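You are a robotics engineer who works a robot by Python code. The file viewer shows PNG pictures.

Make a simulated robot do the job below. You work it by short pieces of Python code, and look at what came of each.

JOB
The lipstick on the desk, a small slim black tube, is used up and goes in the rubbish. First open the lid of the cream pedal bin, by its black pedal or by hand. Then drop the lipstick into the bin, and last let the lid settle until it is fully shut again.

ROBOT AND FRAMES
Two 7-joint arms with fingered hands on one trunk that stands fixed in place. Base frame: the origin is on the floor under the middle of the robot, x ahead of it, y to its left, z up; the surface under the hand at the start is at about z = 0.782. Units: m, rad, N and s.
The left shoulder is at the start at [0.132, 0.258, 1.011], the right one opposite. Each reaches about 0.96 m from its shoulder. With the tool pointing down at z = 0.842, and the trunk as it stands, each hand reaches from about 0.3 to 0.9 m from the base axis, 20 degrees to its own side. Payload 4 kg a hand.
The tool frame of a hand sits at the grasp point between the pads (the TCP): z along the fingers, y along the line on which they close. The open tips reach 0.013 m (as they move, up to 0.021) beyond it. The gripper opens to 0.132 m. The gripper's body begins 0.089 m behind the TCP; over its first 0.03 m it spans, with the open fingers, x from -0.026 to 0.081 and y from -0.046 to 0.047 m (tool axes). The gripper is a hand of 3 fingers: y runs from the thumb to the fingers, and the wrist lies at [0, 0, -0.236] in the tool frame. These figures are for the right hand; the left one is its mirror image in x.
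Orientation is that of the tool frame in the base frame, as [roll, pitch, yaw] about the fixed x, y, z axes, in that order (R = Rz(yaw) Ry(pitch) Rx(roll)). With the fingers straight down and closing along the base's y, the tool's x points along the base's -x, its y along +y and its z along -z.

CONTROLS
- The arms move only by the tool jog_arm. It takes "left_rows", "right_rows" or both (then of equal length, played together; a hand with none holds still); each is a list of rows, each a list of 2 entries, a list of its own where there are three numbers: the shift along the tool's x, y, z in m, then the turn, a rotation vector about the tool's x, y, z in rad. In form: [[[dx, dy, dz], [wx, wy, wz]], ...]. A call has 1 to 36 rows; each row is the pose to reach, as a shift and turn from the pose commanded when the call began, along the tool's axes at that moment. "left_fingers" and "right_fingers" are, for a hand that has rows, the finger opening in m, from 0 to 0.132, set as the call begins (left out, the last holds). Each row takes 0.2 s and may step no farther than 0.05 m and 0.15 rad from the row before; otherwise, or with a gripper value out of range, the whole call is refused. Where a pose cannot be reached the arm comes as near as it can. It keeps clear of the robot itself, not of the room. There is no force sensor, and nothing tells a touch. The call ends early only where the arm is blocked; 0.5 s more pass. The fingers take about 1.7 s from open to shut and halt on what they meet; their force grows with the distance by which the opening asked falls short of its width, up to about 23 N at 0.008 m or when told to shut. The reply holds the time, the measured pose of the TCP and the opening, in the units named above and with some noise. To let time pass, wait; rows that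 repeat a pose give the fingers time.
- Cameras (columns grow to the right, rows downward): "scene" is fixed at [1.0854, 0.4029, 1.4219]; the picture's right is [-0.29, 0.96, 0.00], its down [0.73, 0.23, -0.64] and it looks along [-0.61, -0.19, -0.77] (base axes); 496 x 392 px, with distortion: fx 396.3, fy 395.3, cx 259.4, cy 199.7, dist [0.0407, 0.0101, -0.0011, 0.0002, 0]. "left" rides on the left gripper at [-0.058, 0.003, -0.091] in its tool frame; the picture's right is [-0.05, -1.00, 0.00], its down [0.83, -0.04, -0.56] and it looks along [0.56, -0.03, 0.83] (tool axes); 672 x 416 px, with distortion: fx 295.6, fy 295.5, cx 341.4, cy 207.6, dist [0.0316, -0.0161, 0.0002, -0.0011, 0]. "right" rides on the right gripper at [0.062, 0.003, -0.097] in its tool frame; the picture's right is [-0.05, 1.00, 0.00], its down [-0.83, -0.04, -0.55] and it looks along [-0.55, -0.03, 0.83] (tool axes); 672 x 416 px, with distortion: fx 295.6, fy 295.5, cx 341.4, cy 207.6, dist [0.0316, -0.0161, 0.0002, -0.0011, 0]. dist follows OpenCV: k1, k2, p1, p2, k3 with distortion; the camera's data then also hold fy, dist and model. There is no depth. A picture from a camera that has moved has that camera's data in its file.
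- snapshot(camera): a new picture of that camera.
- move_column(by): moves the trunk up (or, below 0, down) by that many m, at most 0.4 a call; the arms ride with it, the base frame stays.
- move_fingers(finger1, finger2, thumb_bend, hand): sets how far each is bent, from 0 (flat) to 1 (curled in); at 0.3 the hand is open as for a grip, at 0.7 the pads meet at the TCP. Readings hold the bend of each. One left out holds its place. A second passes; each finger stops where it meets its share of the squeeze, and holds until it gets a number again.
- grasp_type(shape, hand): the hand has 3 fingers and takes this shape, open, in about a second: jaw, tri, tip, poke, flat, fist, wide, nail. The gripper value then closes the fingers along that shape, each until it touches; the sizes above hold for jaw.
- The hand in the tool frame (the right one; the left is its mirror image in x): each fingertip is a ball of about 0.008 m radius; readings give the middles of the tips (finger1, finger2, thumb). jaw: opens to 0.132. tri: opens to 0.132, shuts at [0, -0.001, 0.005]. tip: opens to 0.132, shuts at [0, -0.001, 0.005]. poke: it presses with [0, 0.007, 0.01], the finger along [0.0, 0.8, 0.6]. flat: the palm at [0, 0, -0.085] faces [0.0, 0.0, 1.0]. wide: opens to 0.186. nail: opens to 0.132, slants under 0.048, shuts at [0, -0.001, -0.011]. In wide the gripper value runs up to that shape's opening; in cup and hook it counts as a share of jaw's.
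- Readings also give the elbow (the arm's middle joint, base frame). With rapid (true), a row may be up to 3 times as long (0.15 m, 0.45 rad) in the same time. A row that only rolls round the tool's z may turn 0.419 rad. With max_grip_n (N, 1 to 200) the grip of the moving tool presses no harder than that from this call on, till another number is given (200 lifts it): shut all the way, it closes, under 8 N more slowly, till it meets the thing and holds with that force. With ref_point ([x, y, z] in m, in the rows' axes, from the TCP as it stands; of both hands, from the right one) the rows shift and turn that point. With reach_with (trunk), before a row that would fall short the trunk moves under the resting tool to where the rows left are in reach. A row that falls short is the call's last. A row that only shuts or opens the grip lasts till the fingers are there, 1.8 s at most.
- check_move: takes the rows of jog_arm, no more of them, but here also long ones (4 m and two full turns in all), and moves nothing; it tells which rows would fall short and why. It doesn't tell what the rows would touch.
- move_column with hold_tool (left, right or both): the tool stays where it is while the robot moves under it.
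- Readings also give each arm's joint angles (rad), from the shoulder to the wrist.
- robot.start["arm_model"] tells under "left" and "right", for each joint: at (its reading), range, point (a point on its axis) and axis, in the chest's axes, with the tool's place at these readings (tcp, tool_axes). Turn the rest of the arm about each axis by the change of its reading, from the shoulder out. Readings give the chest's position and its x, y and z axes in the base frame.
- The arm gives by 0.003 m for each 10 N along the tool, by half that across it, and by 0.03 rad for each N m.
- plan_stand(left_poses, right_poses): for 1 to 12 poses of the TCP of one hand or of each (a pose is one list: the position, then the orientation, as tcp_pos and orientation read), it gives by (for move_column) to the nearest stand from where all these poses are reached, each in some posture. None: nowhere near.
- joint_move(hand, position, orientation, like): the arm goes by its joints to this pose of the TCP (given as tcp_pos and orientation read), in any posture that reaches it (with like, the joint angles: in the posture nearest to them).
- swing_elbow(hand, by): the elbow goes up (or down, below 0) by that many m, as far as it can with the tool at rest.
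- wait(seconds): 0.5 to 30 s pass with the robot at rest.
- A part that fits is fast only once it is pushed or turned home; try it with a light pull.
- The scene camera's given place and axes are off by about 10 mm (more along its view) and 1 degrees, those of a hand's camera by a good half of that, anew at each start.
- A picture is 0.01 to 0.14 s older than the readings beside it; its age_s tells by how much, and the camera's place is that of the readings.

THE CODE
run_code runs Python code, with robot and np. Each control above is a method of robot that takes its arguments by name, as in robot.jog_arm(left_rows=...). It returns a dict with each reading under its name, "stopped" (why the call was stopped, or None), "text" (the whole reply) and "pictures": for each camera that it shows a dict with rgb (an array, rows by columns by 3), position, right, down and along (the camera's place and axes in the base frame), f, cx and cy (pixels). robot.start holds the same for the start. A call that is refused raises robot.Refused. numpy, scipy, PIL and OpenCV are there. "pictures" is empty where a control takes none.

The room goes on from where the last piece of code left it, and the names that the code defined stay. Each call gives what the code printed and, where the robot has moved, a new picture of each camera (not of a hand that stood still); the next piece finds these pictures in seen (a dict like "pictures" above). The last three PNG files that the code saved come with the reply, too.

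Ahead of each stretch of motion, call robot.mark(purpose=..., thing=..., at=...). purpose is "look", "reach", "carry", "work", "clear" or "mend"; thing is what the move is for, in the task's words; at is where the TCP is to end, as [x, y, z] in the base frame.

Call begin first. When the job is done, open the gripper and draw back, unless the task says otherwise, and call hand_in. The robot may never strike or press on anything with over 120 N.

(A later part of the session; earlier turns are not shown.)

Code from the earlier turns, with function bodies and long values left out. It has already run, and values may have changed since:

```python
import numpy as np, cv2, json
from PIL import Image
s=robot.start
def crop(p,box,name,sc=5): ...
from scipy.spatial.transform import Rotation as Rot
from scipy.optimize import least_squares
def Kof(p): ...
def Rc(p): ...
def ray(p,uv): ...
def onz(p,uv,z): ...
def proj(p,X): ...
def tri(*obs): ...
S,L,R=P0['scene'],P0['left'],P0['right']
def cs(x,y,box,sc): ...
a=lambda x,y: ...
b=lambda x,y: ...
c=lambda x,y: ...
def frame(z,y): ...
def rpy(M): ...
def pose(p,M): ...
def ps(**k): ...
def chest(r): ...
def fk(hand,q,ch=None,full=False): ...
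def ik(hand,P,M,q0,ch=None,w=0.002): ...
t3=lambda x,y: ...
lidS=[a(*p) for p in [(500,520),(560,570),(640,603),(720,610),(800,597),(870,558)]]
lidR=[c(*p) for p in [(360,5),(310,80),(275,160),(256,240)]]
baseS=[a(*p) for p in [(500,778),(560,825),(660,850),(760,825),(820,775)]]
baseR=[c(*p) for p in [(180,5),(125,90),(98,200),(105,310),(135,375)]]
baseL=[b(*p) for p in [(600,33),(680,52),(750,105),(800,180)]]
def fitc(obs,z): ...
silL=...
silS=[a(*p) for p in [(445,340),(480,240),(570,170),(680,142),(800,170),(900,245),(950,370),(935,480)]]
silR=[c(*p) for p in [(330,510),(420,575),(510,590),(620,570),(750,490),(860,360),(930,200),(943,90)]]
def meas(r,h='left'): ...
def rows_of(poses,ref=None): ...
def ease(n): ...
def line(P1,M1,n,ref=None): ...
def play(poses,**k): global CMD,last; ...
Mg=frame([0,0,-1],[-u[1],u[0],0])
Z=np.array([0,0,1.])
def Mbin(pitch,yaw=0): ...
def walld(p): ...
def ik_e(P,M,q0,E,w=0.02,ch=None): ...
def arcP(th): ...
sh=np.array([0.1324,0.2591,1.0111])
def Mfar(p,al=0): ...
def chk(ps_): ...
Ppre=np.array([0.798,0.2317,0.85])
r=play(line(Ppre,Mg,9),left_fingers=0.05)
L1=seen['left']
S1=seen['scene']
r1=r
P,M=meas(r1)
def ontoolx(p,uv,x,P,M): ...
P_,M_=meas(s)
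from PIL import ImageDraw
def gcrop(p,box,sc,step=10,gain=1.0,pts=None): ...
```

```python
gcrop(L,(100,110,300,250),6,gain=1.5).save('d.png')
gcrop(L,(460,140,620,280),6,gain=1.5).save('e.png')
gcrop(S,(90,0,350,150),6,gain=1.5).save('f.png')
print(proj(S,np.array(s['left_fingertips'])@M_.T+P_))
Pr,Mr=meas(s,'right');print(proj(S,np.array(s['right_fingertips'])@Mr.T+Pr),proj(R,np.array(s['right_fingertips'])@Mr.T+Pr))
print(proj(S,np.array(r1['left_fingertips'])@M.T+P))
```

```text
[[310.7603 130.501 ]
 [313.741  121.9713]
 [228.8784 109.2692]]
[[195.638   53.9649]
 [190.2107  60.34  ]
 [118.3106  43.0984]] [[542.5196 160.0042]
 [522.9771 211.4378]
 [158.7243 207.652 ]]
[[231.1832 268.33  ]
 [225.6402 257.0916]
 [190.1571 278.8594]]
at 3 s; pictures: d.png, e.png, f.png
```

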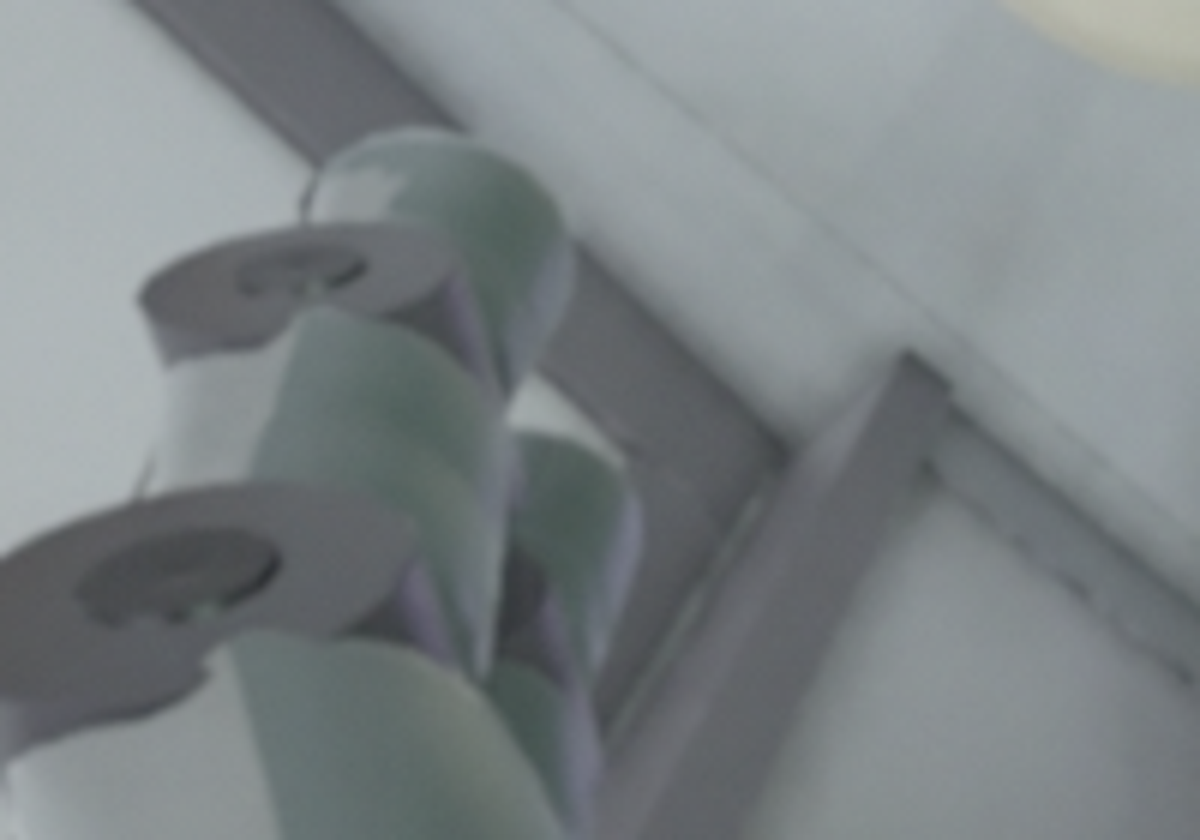

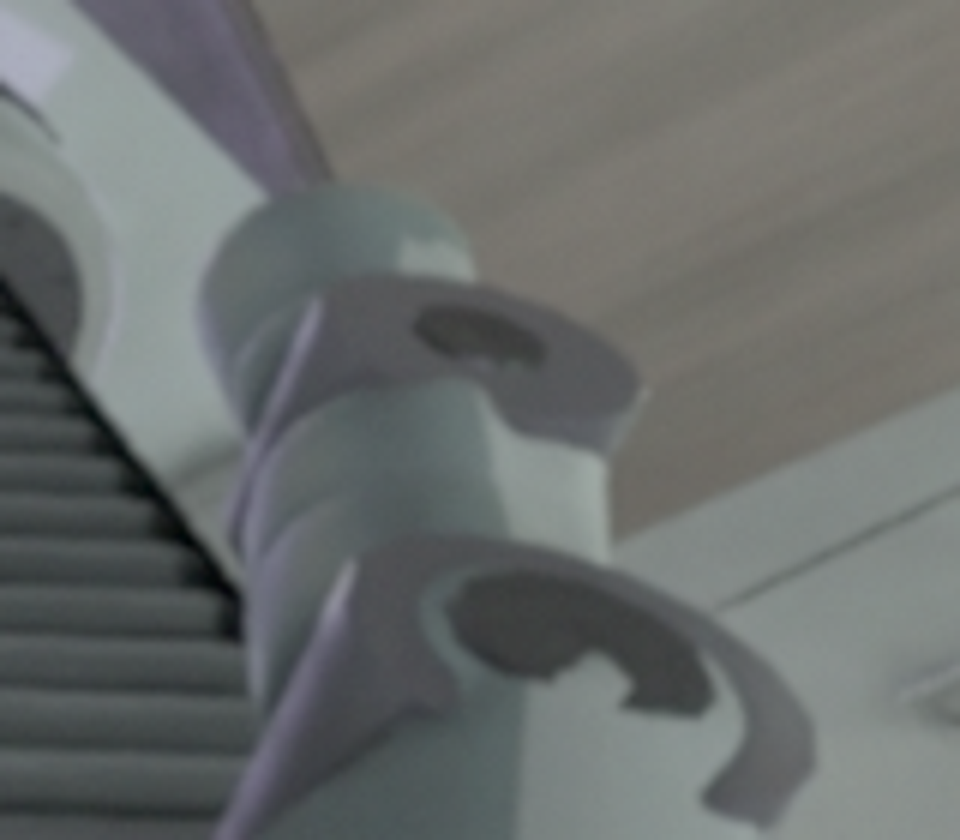

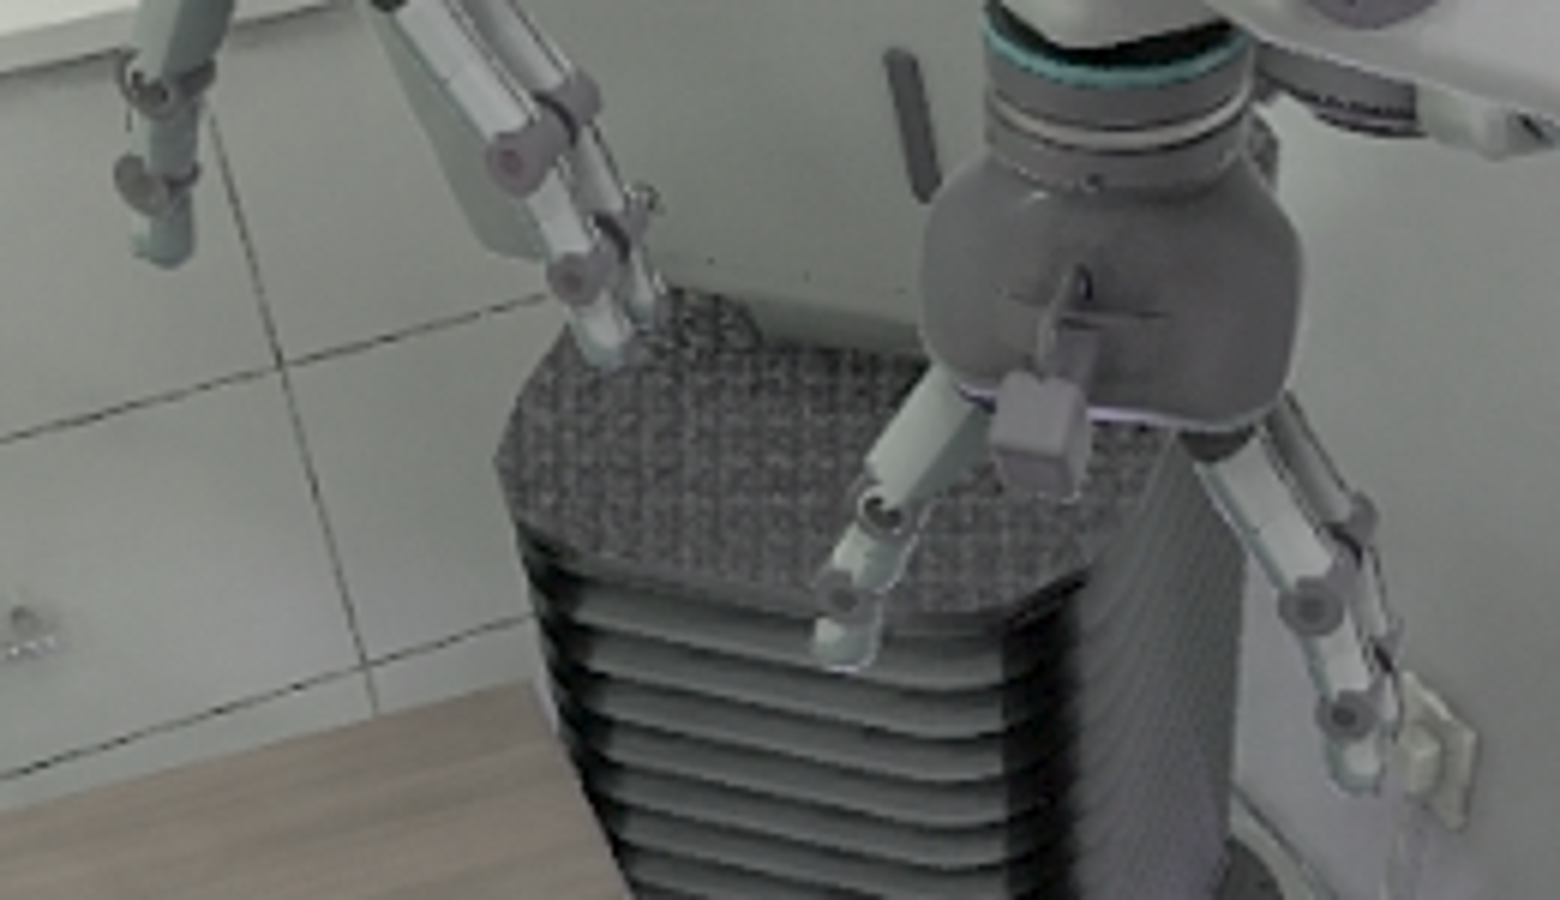

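```python
sA=lambda x,y:cs(x,y,(50,210),6); lB=lambda x,y:cs(x,y,(350,150),5); rC=lambda x,y:cs(x,y,(320,140),5)
lA=lambda x,y:cs(x,y,(190,20),4); lC=lambda x,y:cs(x,y,(100,20),6); sB=lambda x,y:cs(x,y,(140,180),6)
dD=lambda x,y:cs(x,y,(100,110),6); eE=lambda x,y:cs(x,y,(460,140),6); fF=lambda x,y:cs(x,y,(90,0),6)
VIEWS={'S':('scene',S),'L0':('left',L),'R':('right',R),'L1':('left',L1)}
OBS={
'woodc':{'S':sA(1270,533),'L1':lA(177,110)},
'blue1':{'S':sA(806,265),'L1':lB(86,506),'R':rC(555,555)},
'blue2':{'S':sA(612,99),'L1':lB(222,843),'R':rC(283,468)},
'blue3':{'S':sA(255,715),'L1':lB(1428,202),'R':rC(298,924)},
'green':{'S':sA(189,782),'L1':lB(1572,153),'R':rC(268,943)},
'pink':{'S':sA(760,425),'R':rC(568,681)},
'pink2':{'S':sA(748,383),'L1':lB(303,368),'R':rC(545,657)},
'yl':{'S':sA(617,180),'L1':lB(292,749),'R':rC(338,549)},
'lipN':{'S':sA(966,407),'L1':lA(612,622),'R':rC(760,646)},
'lipF':{'S':sA(1067,609),'L1':lA(629,146)},
'tabP':{'S':a(997,395),'L0':b(170,480),'R':c(1002,138),'L1':lC(96,280)},
'tabM':{'S':a(966,268),'L0':b(255,640),'L1':lC(92,478)},
'pedal':{'S':a(956,662),'L1':lC(462,110)},
'post':{'S':t3(1143,737),'L0':dD(908,348),'L1':(97,117.5)},
'hingeP':{'S':a(455,445),'L0':b(803,205),'R':c(300,487)},
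'hingeM':{'S':a(437,318),'L0':b(865,403),'R':c(250,312)},
}
SIG={'hingeP':1.5,'hingeM':1.5,'lipN':1.2,'lipF':1.5,'post':1.0}
def tipsw(r,h='left'):
    P,M=meas(r,h);return np.array(r[h+'_fingertips'])@M.T+P,M[:,2]
T0,z0=tipsw(s);T1,z1=tipsw(r1);TR,zr=tipsw(s,'right')
KN=[('L0',T0[0],z0,dD(437,257),3),('L0',T0[1],z0,dD(525,540),4),('L0',T0[2],z0,eE(335,312),3),
('L1',T1[0],z1,lA(338,541),2.5),('L1',T1[1],z1,lA(357,722),2.5),('L1',T1[2],z1,lB(372,185),2.5),
('S',T0[0],z0,fF(1352,762),1),('S',T0[2],z0,fF(846,638),1),('S',TR[1],zr,fF(605,342),1),('S',TR[2],zr,fF(163,240),1),('S',T1[2],z1,sB(322,612),1),
('R',TR[0],zr,rC(1085,207),3),('R',TR[1],zr,rC(995,440),4),('R',TR[2],zr,(167,222),4)]
def corr(p,v):
    q=dict(p);Rm=Rc(p);q['position']=np.array(p['position'])+Rm.T@v[:3];R2=Rot.from_rotvec(v[3:6]).as_matrix()@Rm
    q['right'],q['down'],q['along']=R2;return q
ci={'scene':0,'left':6,'right':12}
ZP={'woodc':(0.782,0.003),'post':(0.0,0.003),'green':(0.783,0.003)}
def BA(verbose=True):
    names=list(OBS);vn=[k for k in VIEWS if k!='S']
    X0=np.array([tri(*[(VIEWS[k][1],np.array(uv)) for k,uv in OBS[n].items()])[0] for n in names])
    n0=19+6*len(vn)
    def cams(x):
        d={k:corr(p,x[ci[c_]:ci[c_]+6]) for k,(c_,p) in VIEWS.items()}
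        for i,k in enumerate(vn): d[k]=corr(d[k],x[19+6*i:25+6*i])
        return d
    def f(x,pr=False):
        cm=cams(x);X=x[n0:].reshape(-1,3);res=[]
        res+=list(x[0:6]/[.008,.008,.018,.012,.012,.012])+list(x[6:18]/([.005,.005,.012,.008,.008,.008]*2))+[x[18]/0.003]
        res+=list(x[19:n0]/([.0005]*3+[.0015]*3)*1 if len(vn)==1 else x[19:n0]/np.tile([.0005]*3+[.0015]*3,len(vn)))
        for n,Xi in zip(names,X):
            for k,uv in OBS[n].items():
                e=proj(cm[k],Xi)[0]-uv;res+=list(e/SIG.get(n,0.6))
                if pr and np.abs(e).max()>1.2:print('  res',n,k,e.round(1))
            if n in ZP:res.append((Xi[2]-ZP[n][0])/ZP[n][1])
        for k,T,z,uv,sg in KN:
            e=proj(cm[k],T+z*x[18])[0]-uv;res+=list(e/sg)
            if pr:print('  tip',k,e.round(1))
        return np.array(res)
    sol=least_squares(f,np.r_[np.zeros(n0),X0.ravel()],loss='soft_l1',f_scale=2,x_scale=0.01)
    x=sol.x;cov=np.linalg.inv(sol.jac.T@sol.jac);sd=np.sqrt(np.diag(cov))
    if verbose:
        f(x,True);print('cost',sol.cost);print('scene',x[:6],'\nleft',x[6:12],sd[6:12],'\nright',x[12:18],'tipoff',x[18])
        for i,n in enumerate(names):print(n,x[n0+3*i:n0+3*i+3],sd[n0+3*i:n0+3*i+3])
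    return x,cams(x),dict(zip(names,x[n0:].reshape(-1,3)))
xb,CM,PT=BA()
```

```text
tip L0 [ 0.2 -2.5]
  tip L0 [-1.5 -3.2]
  tip L0 [-2.7 -2.8]
  tip L1 [-0.   2.2]
  tip L1 [-1.8  4. ]
  tip L1 [2.8 2.1]
  tip S [0.7 1. ]
  tip S [0.1 0.6]
  tip S [-0.  -0.1]
  tip S [-0.4  0. ]
  tip S [-1.   0.4]
  tip R [ 0.7 -2.3]
  tip R [ 0.7 -0.6]
  tip R [-0.4  2. ]
cost 20.209513044884755
scene [-0.0028 -0.0014  0.0211  0.0022  0.0048 -0.0082] 
left [-0.0048  0.0062 -0.0232  0.0069 -0.0021 -0.0078] [0.0009 0.0014 0.0018 0.0035 0.004  0.0032] 
right [-0.0002 -0.0058 -0.0041 -0.0065  0.0035 -0.0012] tipoff -0.00011513035442087025
woodc [0.7844 0.3064 0.7812] [0.0012 0.0008 0.0026]
blue1 [0.7404 0.1447 0.7818] [0.001  0.0009 0.0021]
blue2 [0.7014 0.0587 0.782 ] [0.0012 0.0011 0.0021]
blue3 [0.9137 0.0654 0.7877] [0.0012 0.0014 0.0021]
green [0.9324 0.0549 0.7831] [0.0012 0.0015 0.002 ]
pink [0.7957 0.1546 0.7829] [0.0012 0.0012 0.0023]
pink2 [0.7839 0.1452 0.7838] [0.0009 0.001  0.0021]
yl [0.7309 0.0762 0.7856] [0.0011 0.0011 0.0021]
lipN [0.7764 0.2122 0.7887] [0.0012 0.0011 0.0026]
lipF [0.8268 0.2625 0.792 ] [0.0013 0.0013 0.0082]
tabP [0.4688 0.4979 0.3527] [0.0024 0.0023 0.005 ]
tabM [0.4092 0.4721 0.3557] [0.0035 0.0025 0.0063]
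pedal [0.4686 0.5281 0.0415] [0.0083 0.0051 0.0189]
post [ 0.0585  0.6012 -0.0002] [0.0055 0.0048 0.003 ]
hingeP [0.5736 0.2536 0.3567] [0.0028 0.0028 0.0085]
hingeM [0.5093 0.2263 0.355 ] [0.003  0.0029 0.0087]
at 3 s; pictures: none, as the robot has not moved
```

```python
for nm,cam,PM,lst in [('bend .55',CM['L1'],meas(r1),[('th tip',lB(372,185),0),('th dip',lB(541,210),-0.011),('th pip',lB(975,465),-0.012),('f1 tip',lA(338,541),-0.012),('f1 dip',lA(140,531),-0.0225),('f1 pip',(158,200),-0.0235)]),
  ('bend .3',CM['L0'],meas(s),[('th tip',eE(335,312),0),('th dip',eE(480,338),-0.011),('th pip',eE(580,640),-0.012),('f1 tip',dD(437,257),-0.012),('f1 dip',dD(302,273),-0.0225),('f1 pip',dD(180,578),-0.0235)])]:
    print(nm)
    for n,uv,x in lst: print('  ',n,ontoolx(cam,uv,x,*PM))
P,M=meas(s)
for n,uL,uS in [('th dip',eE(480,338),fF(843,596)),('th pip',eE(580,640),fF(882,512)),('f1 dip',dD(302,273),fF(1345,716)),('f1 pip',dD(180,578),fF(1308,608))]:
    X,e=tri((CM['L0'],np.array(uL)),(CM['S'],np.array(uS)));print(n,M.T@(X-P),e)
silL1=[lC(*p) for p in [(440,147),(320,175),(220,240),(165,340),(152,430),(175,560),(240,685),(340,785),(450,850),(560,888)]]
rimL1=[lC(*p) for p in [(540,155),(620,180),(700,220),(770,268)]]
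for z in (0.345,0.355,0.365):
    print(z,fitc([(CM['L0'],silL)],z),fitc([(CM['S'],silS+lidS)],z),fitc([(CM['R'],silR+lidR)],z),fitc([(CM['L1'],silL1+rimL1)],z))
    print('   rim',fitc([(CM['S'],lidS),(CM['R'],lidR),(CM['L1'],rimL1)],z))
print('base',fitc([(CM['S'],baseS),(CM['R'],baseR),(CM['L0'],baseL)],0.003))
for n,uv in dict(nl=(568,615),nr=(657,615),ml=(567,430),mr=(672,430),fl=(567,170),fr=(690,170),N=(612,645),F=(629,128)).items(): print(n,onz(CM['L1'],lA(*uv),0.789))
```

```text
bend .55
   th tip [ 0.     -0.0331  0.0049]
   th dip [-0.011  -0.038  -0.0175]
   th pip [-0.012  -0.0528 -0.0463]
   f1 tip [-0.012   0.0333  0.0064]
   f1 dip [-0.0225  0.045  -0.0163]
   f1 pip [-0.0235  0.0509 -0.0482]
bend .3
   th tip [ 0.     -0.0741  0.0002]
   th dip [-0.011  -0.0678 -0.0216]
   th pip [-0.012  -0.0556 -0.0503]
   f1 tip [-0.012   0.0722  0.001 ]
   f1 dip [-0.0225  0.0647 -0.0244]
   f1 pip [-0.0235  0.0537 -0.0542]
th dip [-0.0091 -0.0706 -0.0189] [array([1.3, 0.9]), array([0.2, 0.3])]
th pip [-0.0105 -0.0574 -0.0489] [array([0.8, 1. ]), array([0.1, 0.2])]
f1 dip [-0.0185  0.0701 -0.0169] [array([-0.9,  1. ]), array([-0.2,  0.2])]
f1 pip [-0.0198  0.0578 -0.0492] [array([-0.5,  0.7]), array([-0.1,  0.1])]
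0.345 (array([0.4925, 0.3538, 0.1264]), np.float64(0.0010245583870380252)) (array([0.4903, 0.3526, 0.1272]), np.float64(0.0015441986731511688)) (array([0.4945, 0.3553, 0.1271]), np.float64(0.0010197438319884383)) (array([0.4892, 0.3527, 0.1292]), np.float64(0.0018591831120175948))
   rim (array([0.4951, 0.3516, 0.1243]), np.float64(0.0006476328488759093))
0.355 (array([0.4943, 0.3526, 0.1248]), np.float64(0.00101107968141207)) (array([0.4958, 0.353 , 0.126 ]), np.float64(0.0015296520370176538)) (array([0.4935, 0.3511, 0.1255]), np.float64(0.0010068399978887337)) (array([0.4948, 0.3516, 0.1271]), np.float64(0.0018291390143263533))
   rim (array([0.4964, 0.3509, 0.1266]), np.float64(0.0005870062545817388))
0.365 (array([0.496 , 0.3515, 0.1231]), np.float64(0.0009976009757838068)) (array([0.5013, 0.3534, 0.1248]), np.float64(0.001515105400884157)) (array([0.4926, 0.3469, 0.1239]), np.float64(0.0009939361637896066)) (array([0.5005, 0.3504, 0.125 ]), np.float64(0.0017990949166351695))
   rim (array([0.4976, 0.3501, 0.1289]), np.float64(0.0008703239378142943))
base (array([0.4944, 0.3513, 0.1235]), np.float64(0.001577165570072208))
nl [0.7722 0.2184 0.789 ]
nr [0.7829 0.2083 0.789 ]
ml [0.7939 0.2408 0.789 ]
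mr [0.8054 0.2299 0.789 ]
fl [0.8186 0.2659 0.789 ]
fr [0.8305 0.2546 0.789 ]
N [0.7736 0.2093 0.789 ]
F [0.828  0.2638 0.789 ]
at 3 s; pictures: none, as the robot has not moved
```

```python
CMD=list(meas(r1))
u=np.array([1,1,0.])/np.sqrt(2);Mg=frame([0,0,-1],[-u[1],u[0],0])
Pg=np.array([0.7918,0.2275,0.7948])
robot.mark(purpose='reach',thing='lipstick',at=[float(v) for v in Pg])
r2=play(line(Pg,Mg,5),left_fingers=0.034)
print(r2['left_fingertips'],tipsw(r2)[0])
```

```text
stopped None t 4.5 P [0.7915 0.2278 0.7953] err [-0.0003  0.0003  0.0005] rot err [-0.004  -0.0025 -0.0008]
w 0.0341 elbow [0.4461, 0.3889, 1.0237] q [1.986, 0.485, -1.564, 0.84, -1.564, 1.6, -0.431] chest [0.1018, 0.0003, 1.0256]
[[-0.0119, 0.0242, 0.0055], [0.0117, 0.0238, 0.0046], [-0.0005, -0.0258, 0.0038]] [[0.7828 0.2533 0.7897]
 [0.7664 0.2364 0.7906]
 [0.8101 0.2099 0.7916]]
at 4 s; pictures: scene, left
```

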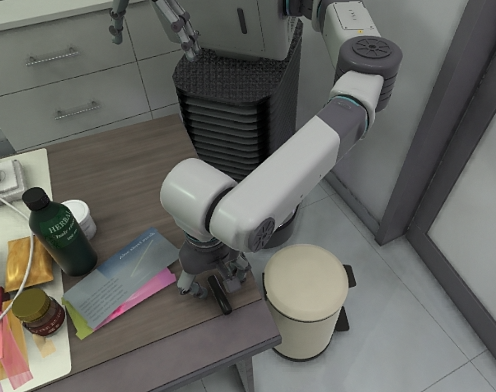

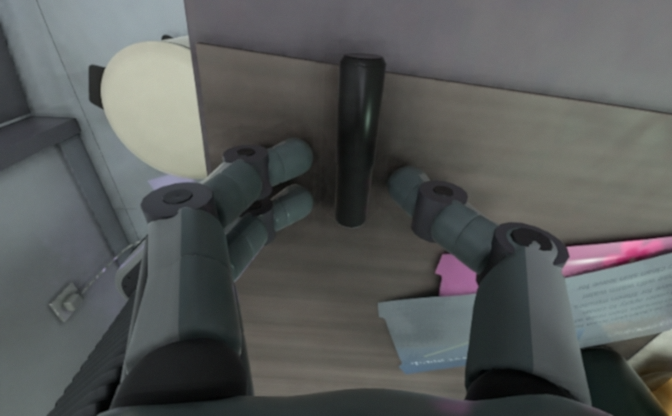

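```python
L2=seen['left'];c2=corr(L2,xb[6:12]);T2,z2=tipsw(r2)
pp=proj(c2,np.array([PT[k] for k in ('woodc','blue1','blue2','pink2','yl','lipN','lipF','tabP','tabM','post')]+list(T2)));print(pp)
gcrop(L2,(180,30,480,240),5,gain=1.3,pts=pp).save('a.png')
gcrop(L2,(350,230,520,390),6,gain=1.3,pts=pp).save('b.png')
gcrop(L2,(50,20,210,180),6,gain=1.3,pts=pp).save('c.png')
```

```text
[[197.2433  43.9403]
 [376.6933 303.5449]
 [404.9071 374.7793]
 [433.8224 273.6779]
 [424.3541 356.9629]
 [350.2334 218.5825]
 [363.6211  60.7508]
 [ 89.5356  64.2664]
 [ 88.9099 101.1897]
 [ 75.7977 117.9783]
 [298.0746 154.7796]
 [300.4878 202.2373]
 [410.0912 184.4631]]
at 4 s; pictures: a.png, b.png, c.png
```

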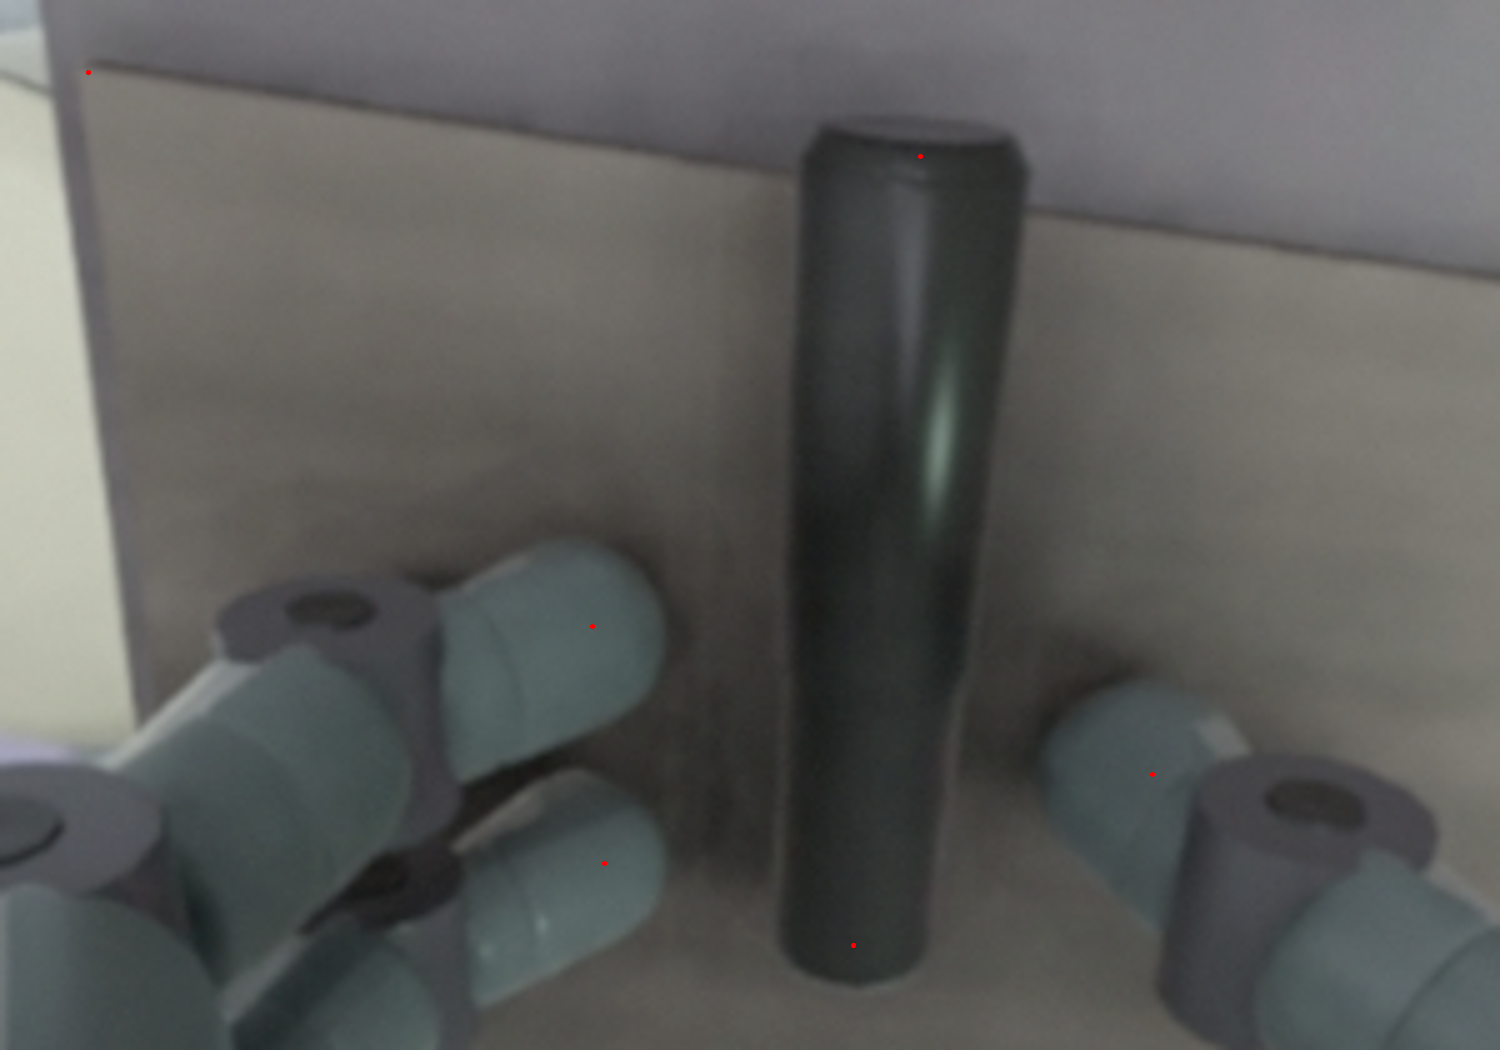

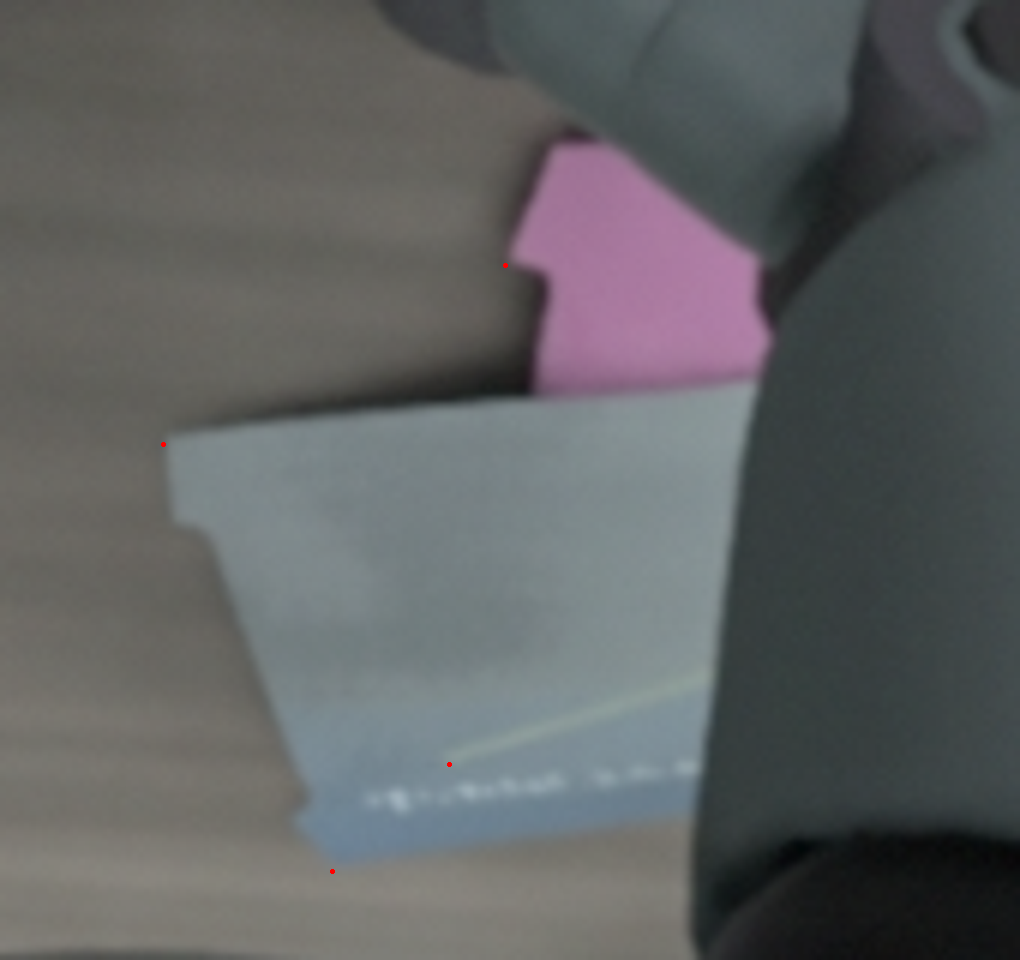

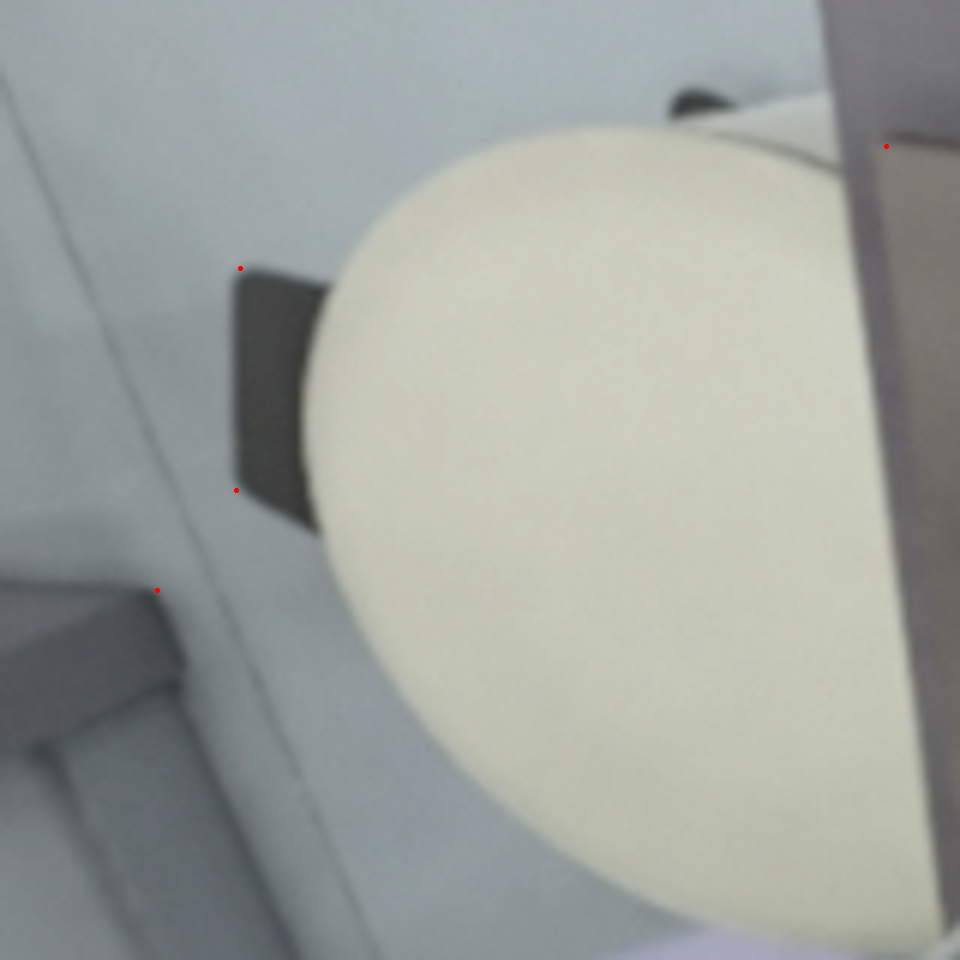

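```python
r3=play([(CMD[0],CMD[1])],left_fingers=0.0,max_grip_n=14)
print(r3['left_fingertips'],r3['left_bend']);print(r3['text'])
```

```text
stopped None t 5.8 P [0.7909 0.2281 0.7967] err [-0.0009  0.0006  0.0019] rot err [-0.004  -0.0025 -0.0008]
w 0.0131 elbow [0.4443, 0.3897, 1.022] q [1.986, 0.487, -1.564, 0.841, -1.564, 1.6, -0.431] chest [0.1017, 0.0003, 1.0255]
[[-0.0122, 0.015, 0.0052], [0.0123, 0.0134, 0.0048], [-0.0004, -0.0164, 0.0035]] [0.66, 0.66, 0.66]
time_s: 5.8
left_tcp_pos: [0.7909, 0.2281, 0.7967]
left_orientation: [-3.137, -0.001, -2.357]
left_gripper_width: 0.0131
left_shape: jaw
left_bend: [0.66, 0.66, 0.66]
left_fingertips: [[-0.0122, 0.015, 0.0052], [0.0123, 0.0134, 0.0048], [-0.0004, -0.0164, 0.0035]]
left_joint angles: [1.986, 0.487, -1.564, 0.841, -1.564, 1.6, -0.431]
left_elbow: [0.4443, 0.3897, 1.022]
right_tcp_pos: [0.4898, 0.0203, 1.0382]
right_orientation: [-3.141, -0.002, -3.141]
right_gripper_width: 0.1319
right_shape: jaw
right_bend: [0.3, 0.3, 0.3]
right_fingertips: [[0.0119, 0.0745, 0.0054], [-0.0111, 0.0737, 0.0051], [-0.0001, -0.0751, 0.0038]]
right_joint angles: [2.22, 0.255, -1.197, 1.524, -1.309, 2.011, 2.948]
right_elbow: [0.4528, -0.3153, 1.1107]
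left joints allow a turn about the tool's z of: [2.443, -3.316]
trunk travel left (down, up): [-0.075, 0.387]
chest position: [0.1017, 0.0003, 1.0255]
chest axes: [[0.9267, -0.0003, -0.3759], [0.0001, 1.0, -0.0008], [0.3759, 0.0007, 0.9267]]
at 6 s; pictures: scene, left
```

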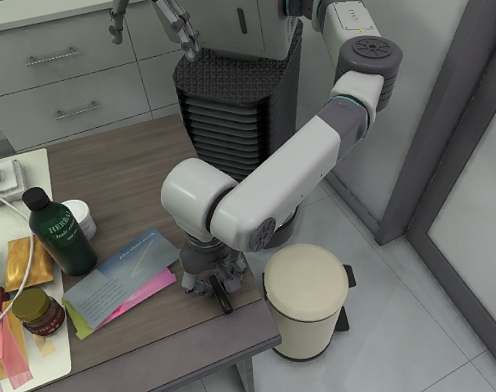

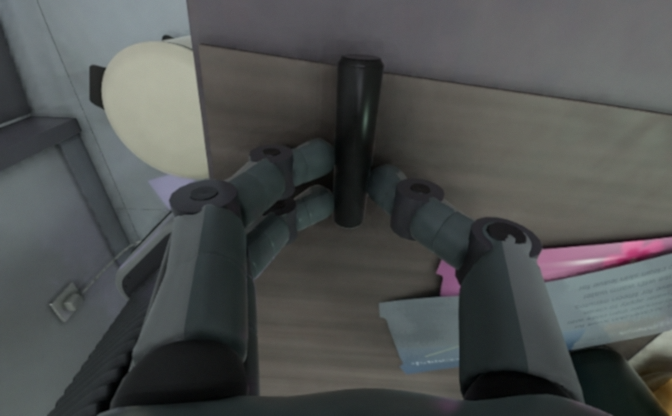

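```python
L3=seen['left']
robot.mark(purpose='carry',thing='lipstick',at=[0.785,0.235,0.85])
r4=play([(Pg+np.array([-0.007*k,0.007*k,dz]),Mg) for dz,k in ((0.007,0),(0.018,0),(0.033,0.3),(0.047,0.7),(0.055,1))])
print(r4['left_fingertips'],r4['left_bend'])
L4=robot.snapshot(camera='left')['pictures']['left']
im=Image.new('RGB',(1600,1000));im.paste(gcrop(L3,(270,40,430,240),5,gain=1.4),(0,0));im.paste(gcrop(L4,(270,40,430,240),5,gain=1.4),(800,0));im.save('a.png')
```

```text
stopped None t 7.2 P [0.7852 0.2345 0.849 ] err [ 0.0004 -0.     -0.0008] rot err [-0.0047 -0.0032  0.0002]
w 0.0134 elbow [0.4424, 0.3956, 1.0492] q [2.077, 0.508, -1.585, 0.862, -1.517, 1.667, -0.429] chest [0.1024, 0.0005, 1.0241]
[[-0.012, 0.0143, 0.005], [0.012, 0.0132, 0.0039], [-0.0001, -0.0138, 0.0048]] [0.67, 0.67, 0.66]
at 7 s; pictures: scene, left, a.png
```

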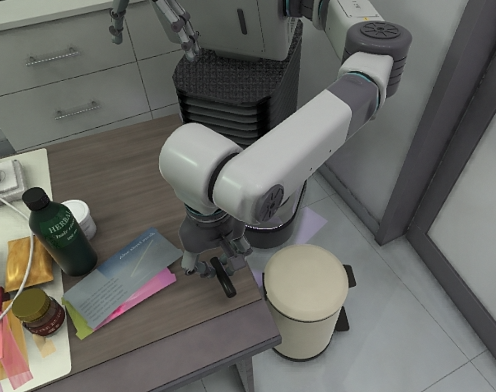

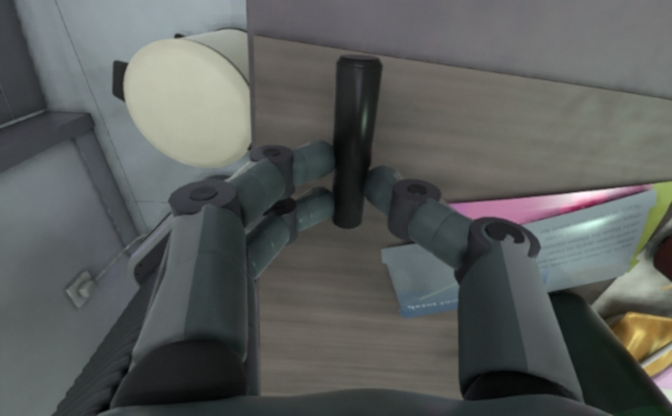

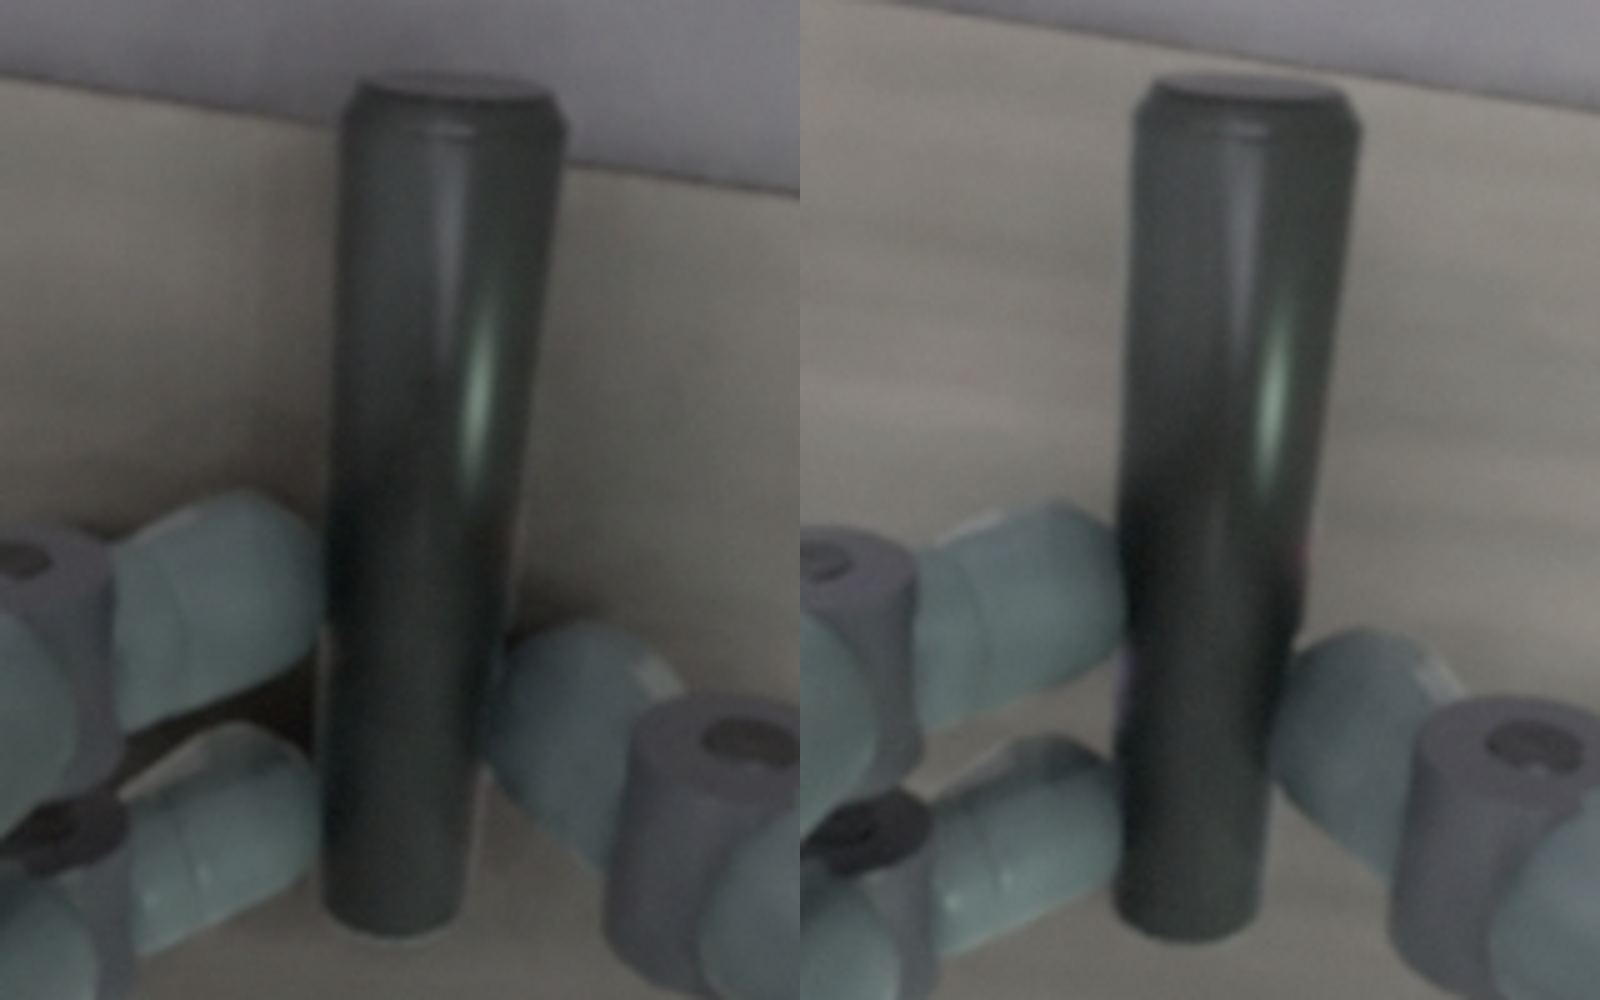

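```python
c4=corr(L4,xb[6:12]);PM=meas(r4)
for n,uv,x in [('th dip',(417,189.5),-0.0095),('th pip',(505,232),-0.0108),('f1 dip',(271,152),-0.0205),('f1 pip',(203,192),-0.0215)]:
    print(n,ontoolx(c4,uv,x,*PM))
o,d=ray(c4,(347.3,219));o=PM[1].T@(o-PM[0]);d=PM[1].T@d;print('lip near',o+d*(0.0075-o[2])/d[2])
o,d=ray(c4,(360,56.5));o=PM[1].T@(o-PM[0]);d=PM[1].T@d;print('lip far',o+d*(0.0075-o[2])/d[2])
for d in ([0.3,0.3,-0.9],[0.95,0.2,-0.1],[0.0,0.8,-0.6]):
    d=np.array(d)/np.linalg.norm(d)
    for Ld in (0.96,0.98,1.0,1.01,1.02,1.035,1.05):
        t=chk([(sh+d*Ld,frame(d,[0,1,0.1]))]);print(d,Ld,t[t.find('rad;')+4:t.find('; with reach')])
```

```text
th dip [-0.0095 -0.0233 -0.0143]
th pip [-0.0108 -0.0443 -0.0405]
f1 dip [-0.0205  0.0317 -0.01  ]
f1 pip [-0.0215  0.0443 -0.0408]
lip near [0.0215 0.001  0.0075]
lip far [-0.0509  0.0006  0.0075]
[ 0.3015  0.3015 -0.9045] 0.96  the last pose is in reach with the trunk moved by -0.05 m
[ 0.3015  0.3015 -0.9045] 0.98  the last pose is in reach with the trunk moved by -0.05 m
[ 0.3015  0.3015 -0.9045] 1.0  the last pose is in reach with the trunk moved by -0.05 m
[ 0.3015  0.3015 -0.9045] 1.01  the last pose is in reach with the trunk moved by -0.05 m
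[ 0.3015  0.3015 -0.9045] 1.02  no clear posture reaches the last pose from here
[ 0.3015  0.3015 -0.9045] 1.035  no clear posture reaches the last pose from here
[ 0.3015  0.3015 -0.9045] 1.05  no clear posture reaches the last pose from here
[ 0.9734  0.2049 -0.1025] 0.96  the last pose is in reach with the trunk moved by -0.05 m
[ 0.9734  0.2049 -0.1025] 0.98  the last pose is in reach with the trunk moved by -0.05 m
[ 0.9734  0.2049 -0.1025] 1.0  no clear posture reaches the last pose from here
[ 0.9734  0.2049 -0.1025] 1.01  no clear posture reaches the last pose from here
[ 0.9734  0.2049 -0.1025] 1.02  no clear posture reaches the last pose from here
[ 0.9734  0.2049 -0.1025] 1.035  no clear posture reaches the last pose from here
[ 0.9734  0.2049 -0.1025] 1.05  no clear posture reaches the last pose from here
[ 0.   0.8 -0.6] 0.96  the last pose is in reach with the trunk moved by -0.05 m
[ 0.   0.8 -0.6] 0.98  the last pose is in reach with the trunk moved by -0.05 m
[ 0.   0.8 -0.6] 1.0  no clear posture reaches the last pose from here
[ 0.   0.8 -0.6] 1.01  no clear posture reaches the last pose from here
[ 0.   0.8 -0.6] 1.02  no clear posture reaches the last pose from here
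[ 0.   0.8 -0.6] 1.035  no clear posture reaches the last pose from here
[ 0.   0.8 -0.6] 1.05  no clear posture reaches the last pose from here
at 7 s; pictures: scene
```

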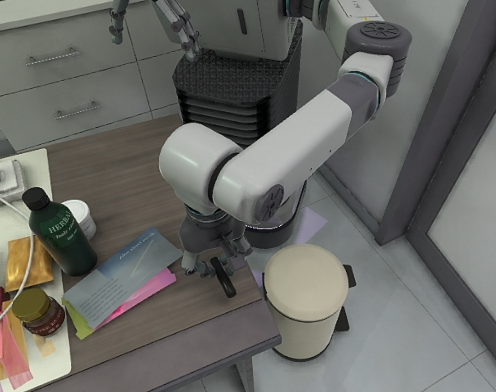

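```python
fv=np.array([-0.391,0.920,0]);fv/=np.linalg.norm(fv);sv=np.array([fv[1],-fv[0],0])
G=dict(C=np.array([0.4945,0.352,0.349]),R=0.125,tab=0.144,hw=0.035,hf=-0.125,hz=0.003)
B=np.column_stack([sv,fv,Z])   # bin frame: s,f,up ; origin at rim centre, tab underside ~ z=0
def seg(p,q,r0,r1,n): return [np.r_[np.array(p)*(1-t)+np.array(q)*t,r0+(r1-r0)*t] for t in np.linspace(0,1,n)]
TH=dict(tip=(0,-0.0138,0.0048),dip=(0,-0.0245,-0.016),pip=(0,-0.045,-0.042),base=(0,-0.036,-0.095))
parts={'thumb':np.array(seg(TH['tip'],TH['dip'],.008,.009,9)+seg(TH['dip'],TH['pip'],.009,.0105,12)+seg(TH['pip'],TH['base'],.0115,.013,12)),
 'fing':np.array(sum([seg((x,.014,.005),(x,.032,-.011),.008,.009,6)+seg((x,.032,-.011),(x,.045,-.042),.009,.011,8)+seg((x,.045,-.042),(x,.036,-.095),.011,.012,8) for x in(-.012,.012)],[])),
 'lip':np.array(seg((0.018,0.001,0.0075),(-0.047,0.001,0.0075),.0085,.009,16)),
 'body':np.array([[x,y,z,.012] for x in(-.016,.016) for y in(-.04,0,.04) for z in(-.1,-.13,-.16)]+[[-.065,0,-.103,.022]]+[[0,0,z,.05] for z in(-.19,-.24)])}
def sd_box(p,c,h): 
    q=np.abs(p-c)-h;return np.linalg.norm(np.maximum(q,0),axis=1)+np.minimum(q.max(1),0)
def sd_cyl(p,R,z0,z1):
    q=np.c_[np.hypot(p[:,0],p[:,1])-R,np.abs(p[:,2]-(z0+z1)/2)-(z1-z0)/2];return np.linalg.norm(np.maximum(q,0),axis=1)+np.minimum(q.max(1),0)
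def tolid(p,th):
    c_,s_=np.cos(th),np.sin(th);f=p[:,1]-G['hf'];z=p[:,2]-G['hz']
    return np.c_[p[:,0],G['hf']+f*c_+z*s_,G['hz']-f*s_+z*c_]
def dists(P,M,th,names=None):
    out={}
    for n in names or parts:
        A=parts[n];p=(A[:,:3]@M.T+P-G['C'])@B;pl=tolid(p,th)
        out[n]=((sd_cyl(p,G['R'],-0.35,0)-A[:,3]).min(),(sd_box(pl,np.array([0,G['tab']-0.02,0.0025]),np.array([G['hw']-.003,0.017,0.0005]))-.002-A[:,3]).min(),(sd_cyl(pl,G['R'],0,0.02)-A[:,3]).min())
    return out
dt=np.array(TH['tip'])-np.array(TH['pip']);dt/=np.linalg.norm(dt)
def Mthumb(beta,psi,gam):
    # thumb axis slopes down by beta, heads along -s turned by psi towards +f; gam rolls the thumb's back upward
    b_,p_=np.radians([beta,psi]);d=(-sv*np.cos(p_)+fv*np.sin(p_))*np.cos(b_)-Z*np.sin(b_)
    up=Z-d*(Z@d);up/=np.linalg.norm(up);out=np.cross(d,up)
    if out@fv<0:out=-out
    g=np.radians(gam);x=up*np.cos(g)+out*np.sin(g)
    Aw=np.column_stack([x,np.cross(d,x),d]);ex=np.array([1.,0,0]);At=np.column_stack([ex,np.cross(dt,ex),dt]);return Aw@At.T
def thumbpt(l): return np.array(TH['tip'])-dt*l
sh7=np.array([0.185,0.259,0.941])
for beta in (30,36,42):
  for psi in (0,8,15):
    for gam in (0,12):
        Mh=Mthumb(beta,psi,gam)
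        Pc=G['C']+sv*0.04+fv*0.1325-Z*0.0085;Ph=Pc-Mh@thumbpt(0.03)
        D=dists(Ph,Mh,0)
        print(beta,psi,gam,'reach %.3f'%np.linalg.norm(Ph-0.236*Mh[:,2]-Z*0.012-sh7),{k:np.round(np.array(v)*1000).astype(int).tolist() for k,v in D.items()})
```

```text
30 0 0 reach 0.770 {'thumb': [0, 2, 8], 'fing': [23, 17, 29], 'lip': [10, 5, 14], 'body': [66, 64, 60]}
30 0 12 reach 0.797 {'thumb': [0, 2, 8], 'fing': [20, 22, 33], 'lip': [2, 8, 18], 'body': [64, 65, 62]}
30 8 0 reach 0.776 {'thumb': [4, 2, 7], 'fing': [27, 21, 34], 'lip': [14, 7, 19], 'body': [60, 65, 55]}
30 8 12 reach 0.802 {'thumb': [4, 2, 7], 'fing': [24, 25, 38], 'lip': [4, 10, 23], 'body': [57, 67, 57]}
30 15 0 reach 0.780 {'thumb': [5, 2, 4], 'fing': [31, 24, 38], 'lip': [15, 10, 24], 'body': [54, 66, 51]}
30 15 12 reach 0.806 {'thumb': [5, 3, 4], 'fing': [28, 28, 42], 'lip': [5, 13, 27], 'body': [51, 68, 51]}
36 0 0 reach 0.754 {'thumb': [0, 2, 8], 'fing': [23, 21, 32], 'lip': [10, 9, 17], 'body': [66, 63, 59]}
36 0 12 reach 0.781 {'thumb': [0, 2, 8], 'fing': [20, 26, 36], 'lip': [4, 12, 21], 'body': [63, 64, 61]}
36 8 0 reach 0.761 {'thumb': [4, 2, 7], 'fing': [27, 24, 37], 'lip': [14, 11, 22], 'body': [60, 64, 55]}
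36 8 12 reach 0.787 {'thumb': [4, 3, 7], 'fing': [24, 29, 40], 'lip': [5, 14, 25], 'body': [57, 65, 56]}
36 15 0 reach 0.765 {'thumb': [5, 2, 4], 'fing': [30, 27, 40], 'lip': [15, 13, 26], 'body': [55, 65, 51]}
36 15 12 reach 0.791 {'thumb': [5, 3, 4], 'fing': [27, 31, 44], 'lip': [5, 17, 29], 'body': [51, 66, 50]}
42 0 0 reach 0.738 {'thumb': [1, 2, 7], 'fing': [23, 25, 35], 'lip': [10, 14, 20], 'body': [66, 61, 58]}
42 0 12 reach 0.766 {'thumb': [1, 2, 7], 'fing': [20, 29, 39], 'lip': [6, 16, 24], 'body': [64, 63, 60]}
42 8 0 reach 0.745 {'thumb': [4, 2, 6], 'fing': [27, 28, 39], 'lip': [14, 15, 24], 'body': [61, 63, 55]}
42 8 12 reach 0.772 {'thumb': [4, 2, 6], 'fing': [24, 32, 43], 'lip': [6, 18, 28], 'body': [58, 64, 55]}
42 15 0 reach 0.750 {'thumb': [5, 2, 4], 'fing': [30, 30, 43], 'lip': [15, 17, 28], 'body': [56, 64, 51]}
42 15 12 reach 0.775 {'thumb': [5, 3, 4], 'fing': [26, 34, 46], 'lip': [5, 20, 31], 'body': [53, 65, 49]}
at 7 s; pictures: none, as the robot has not moved
```

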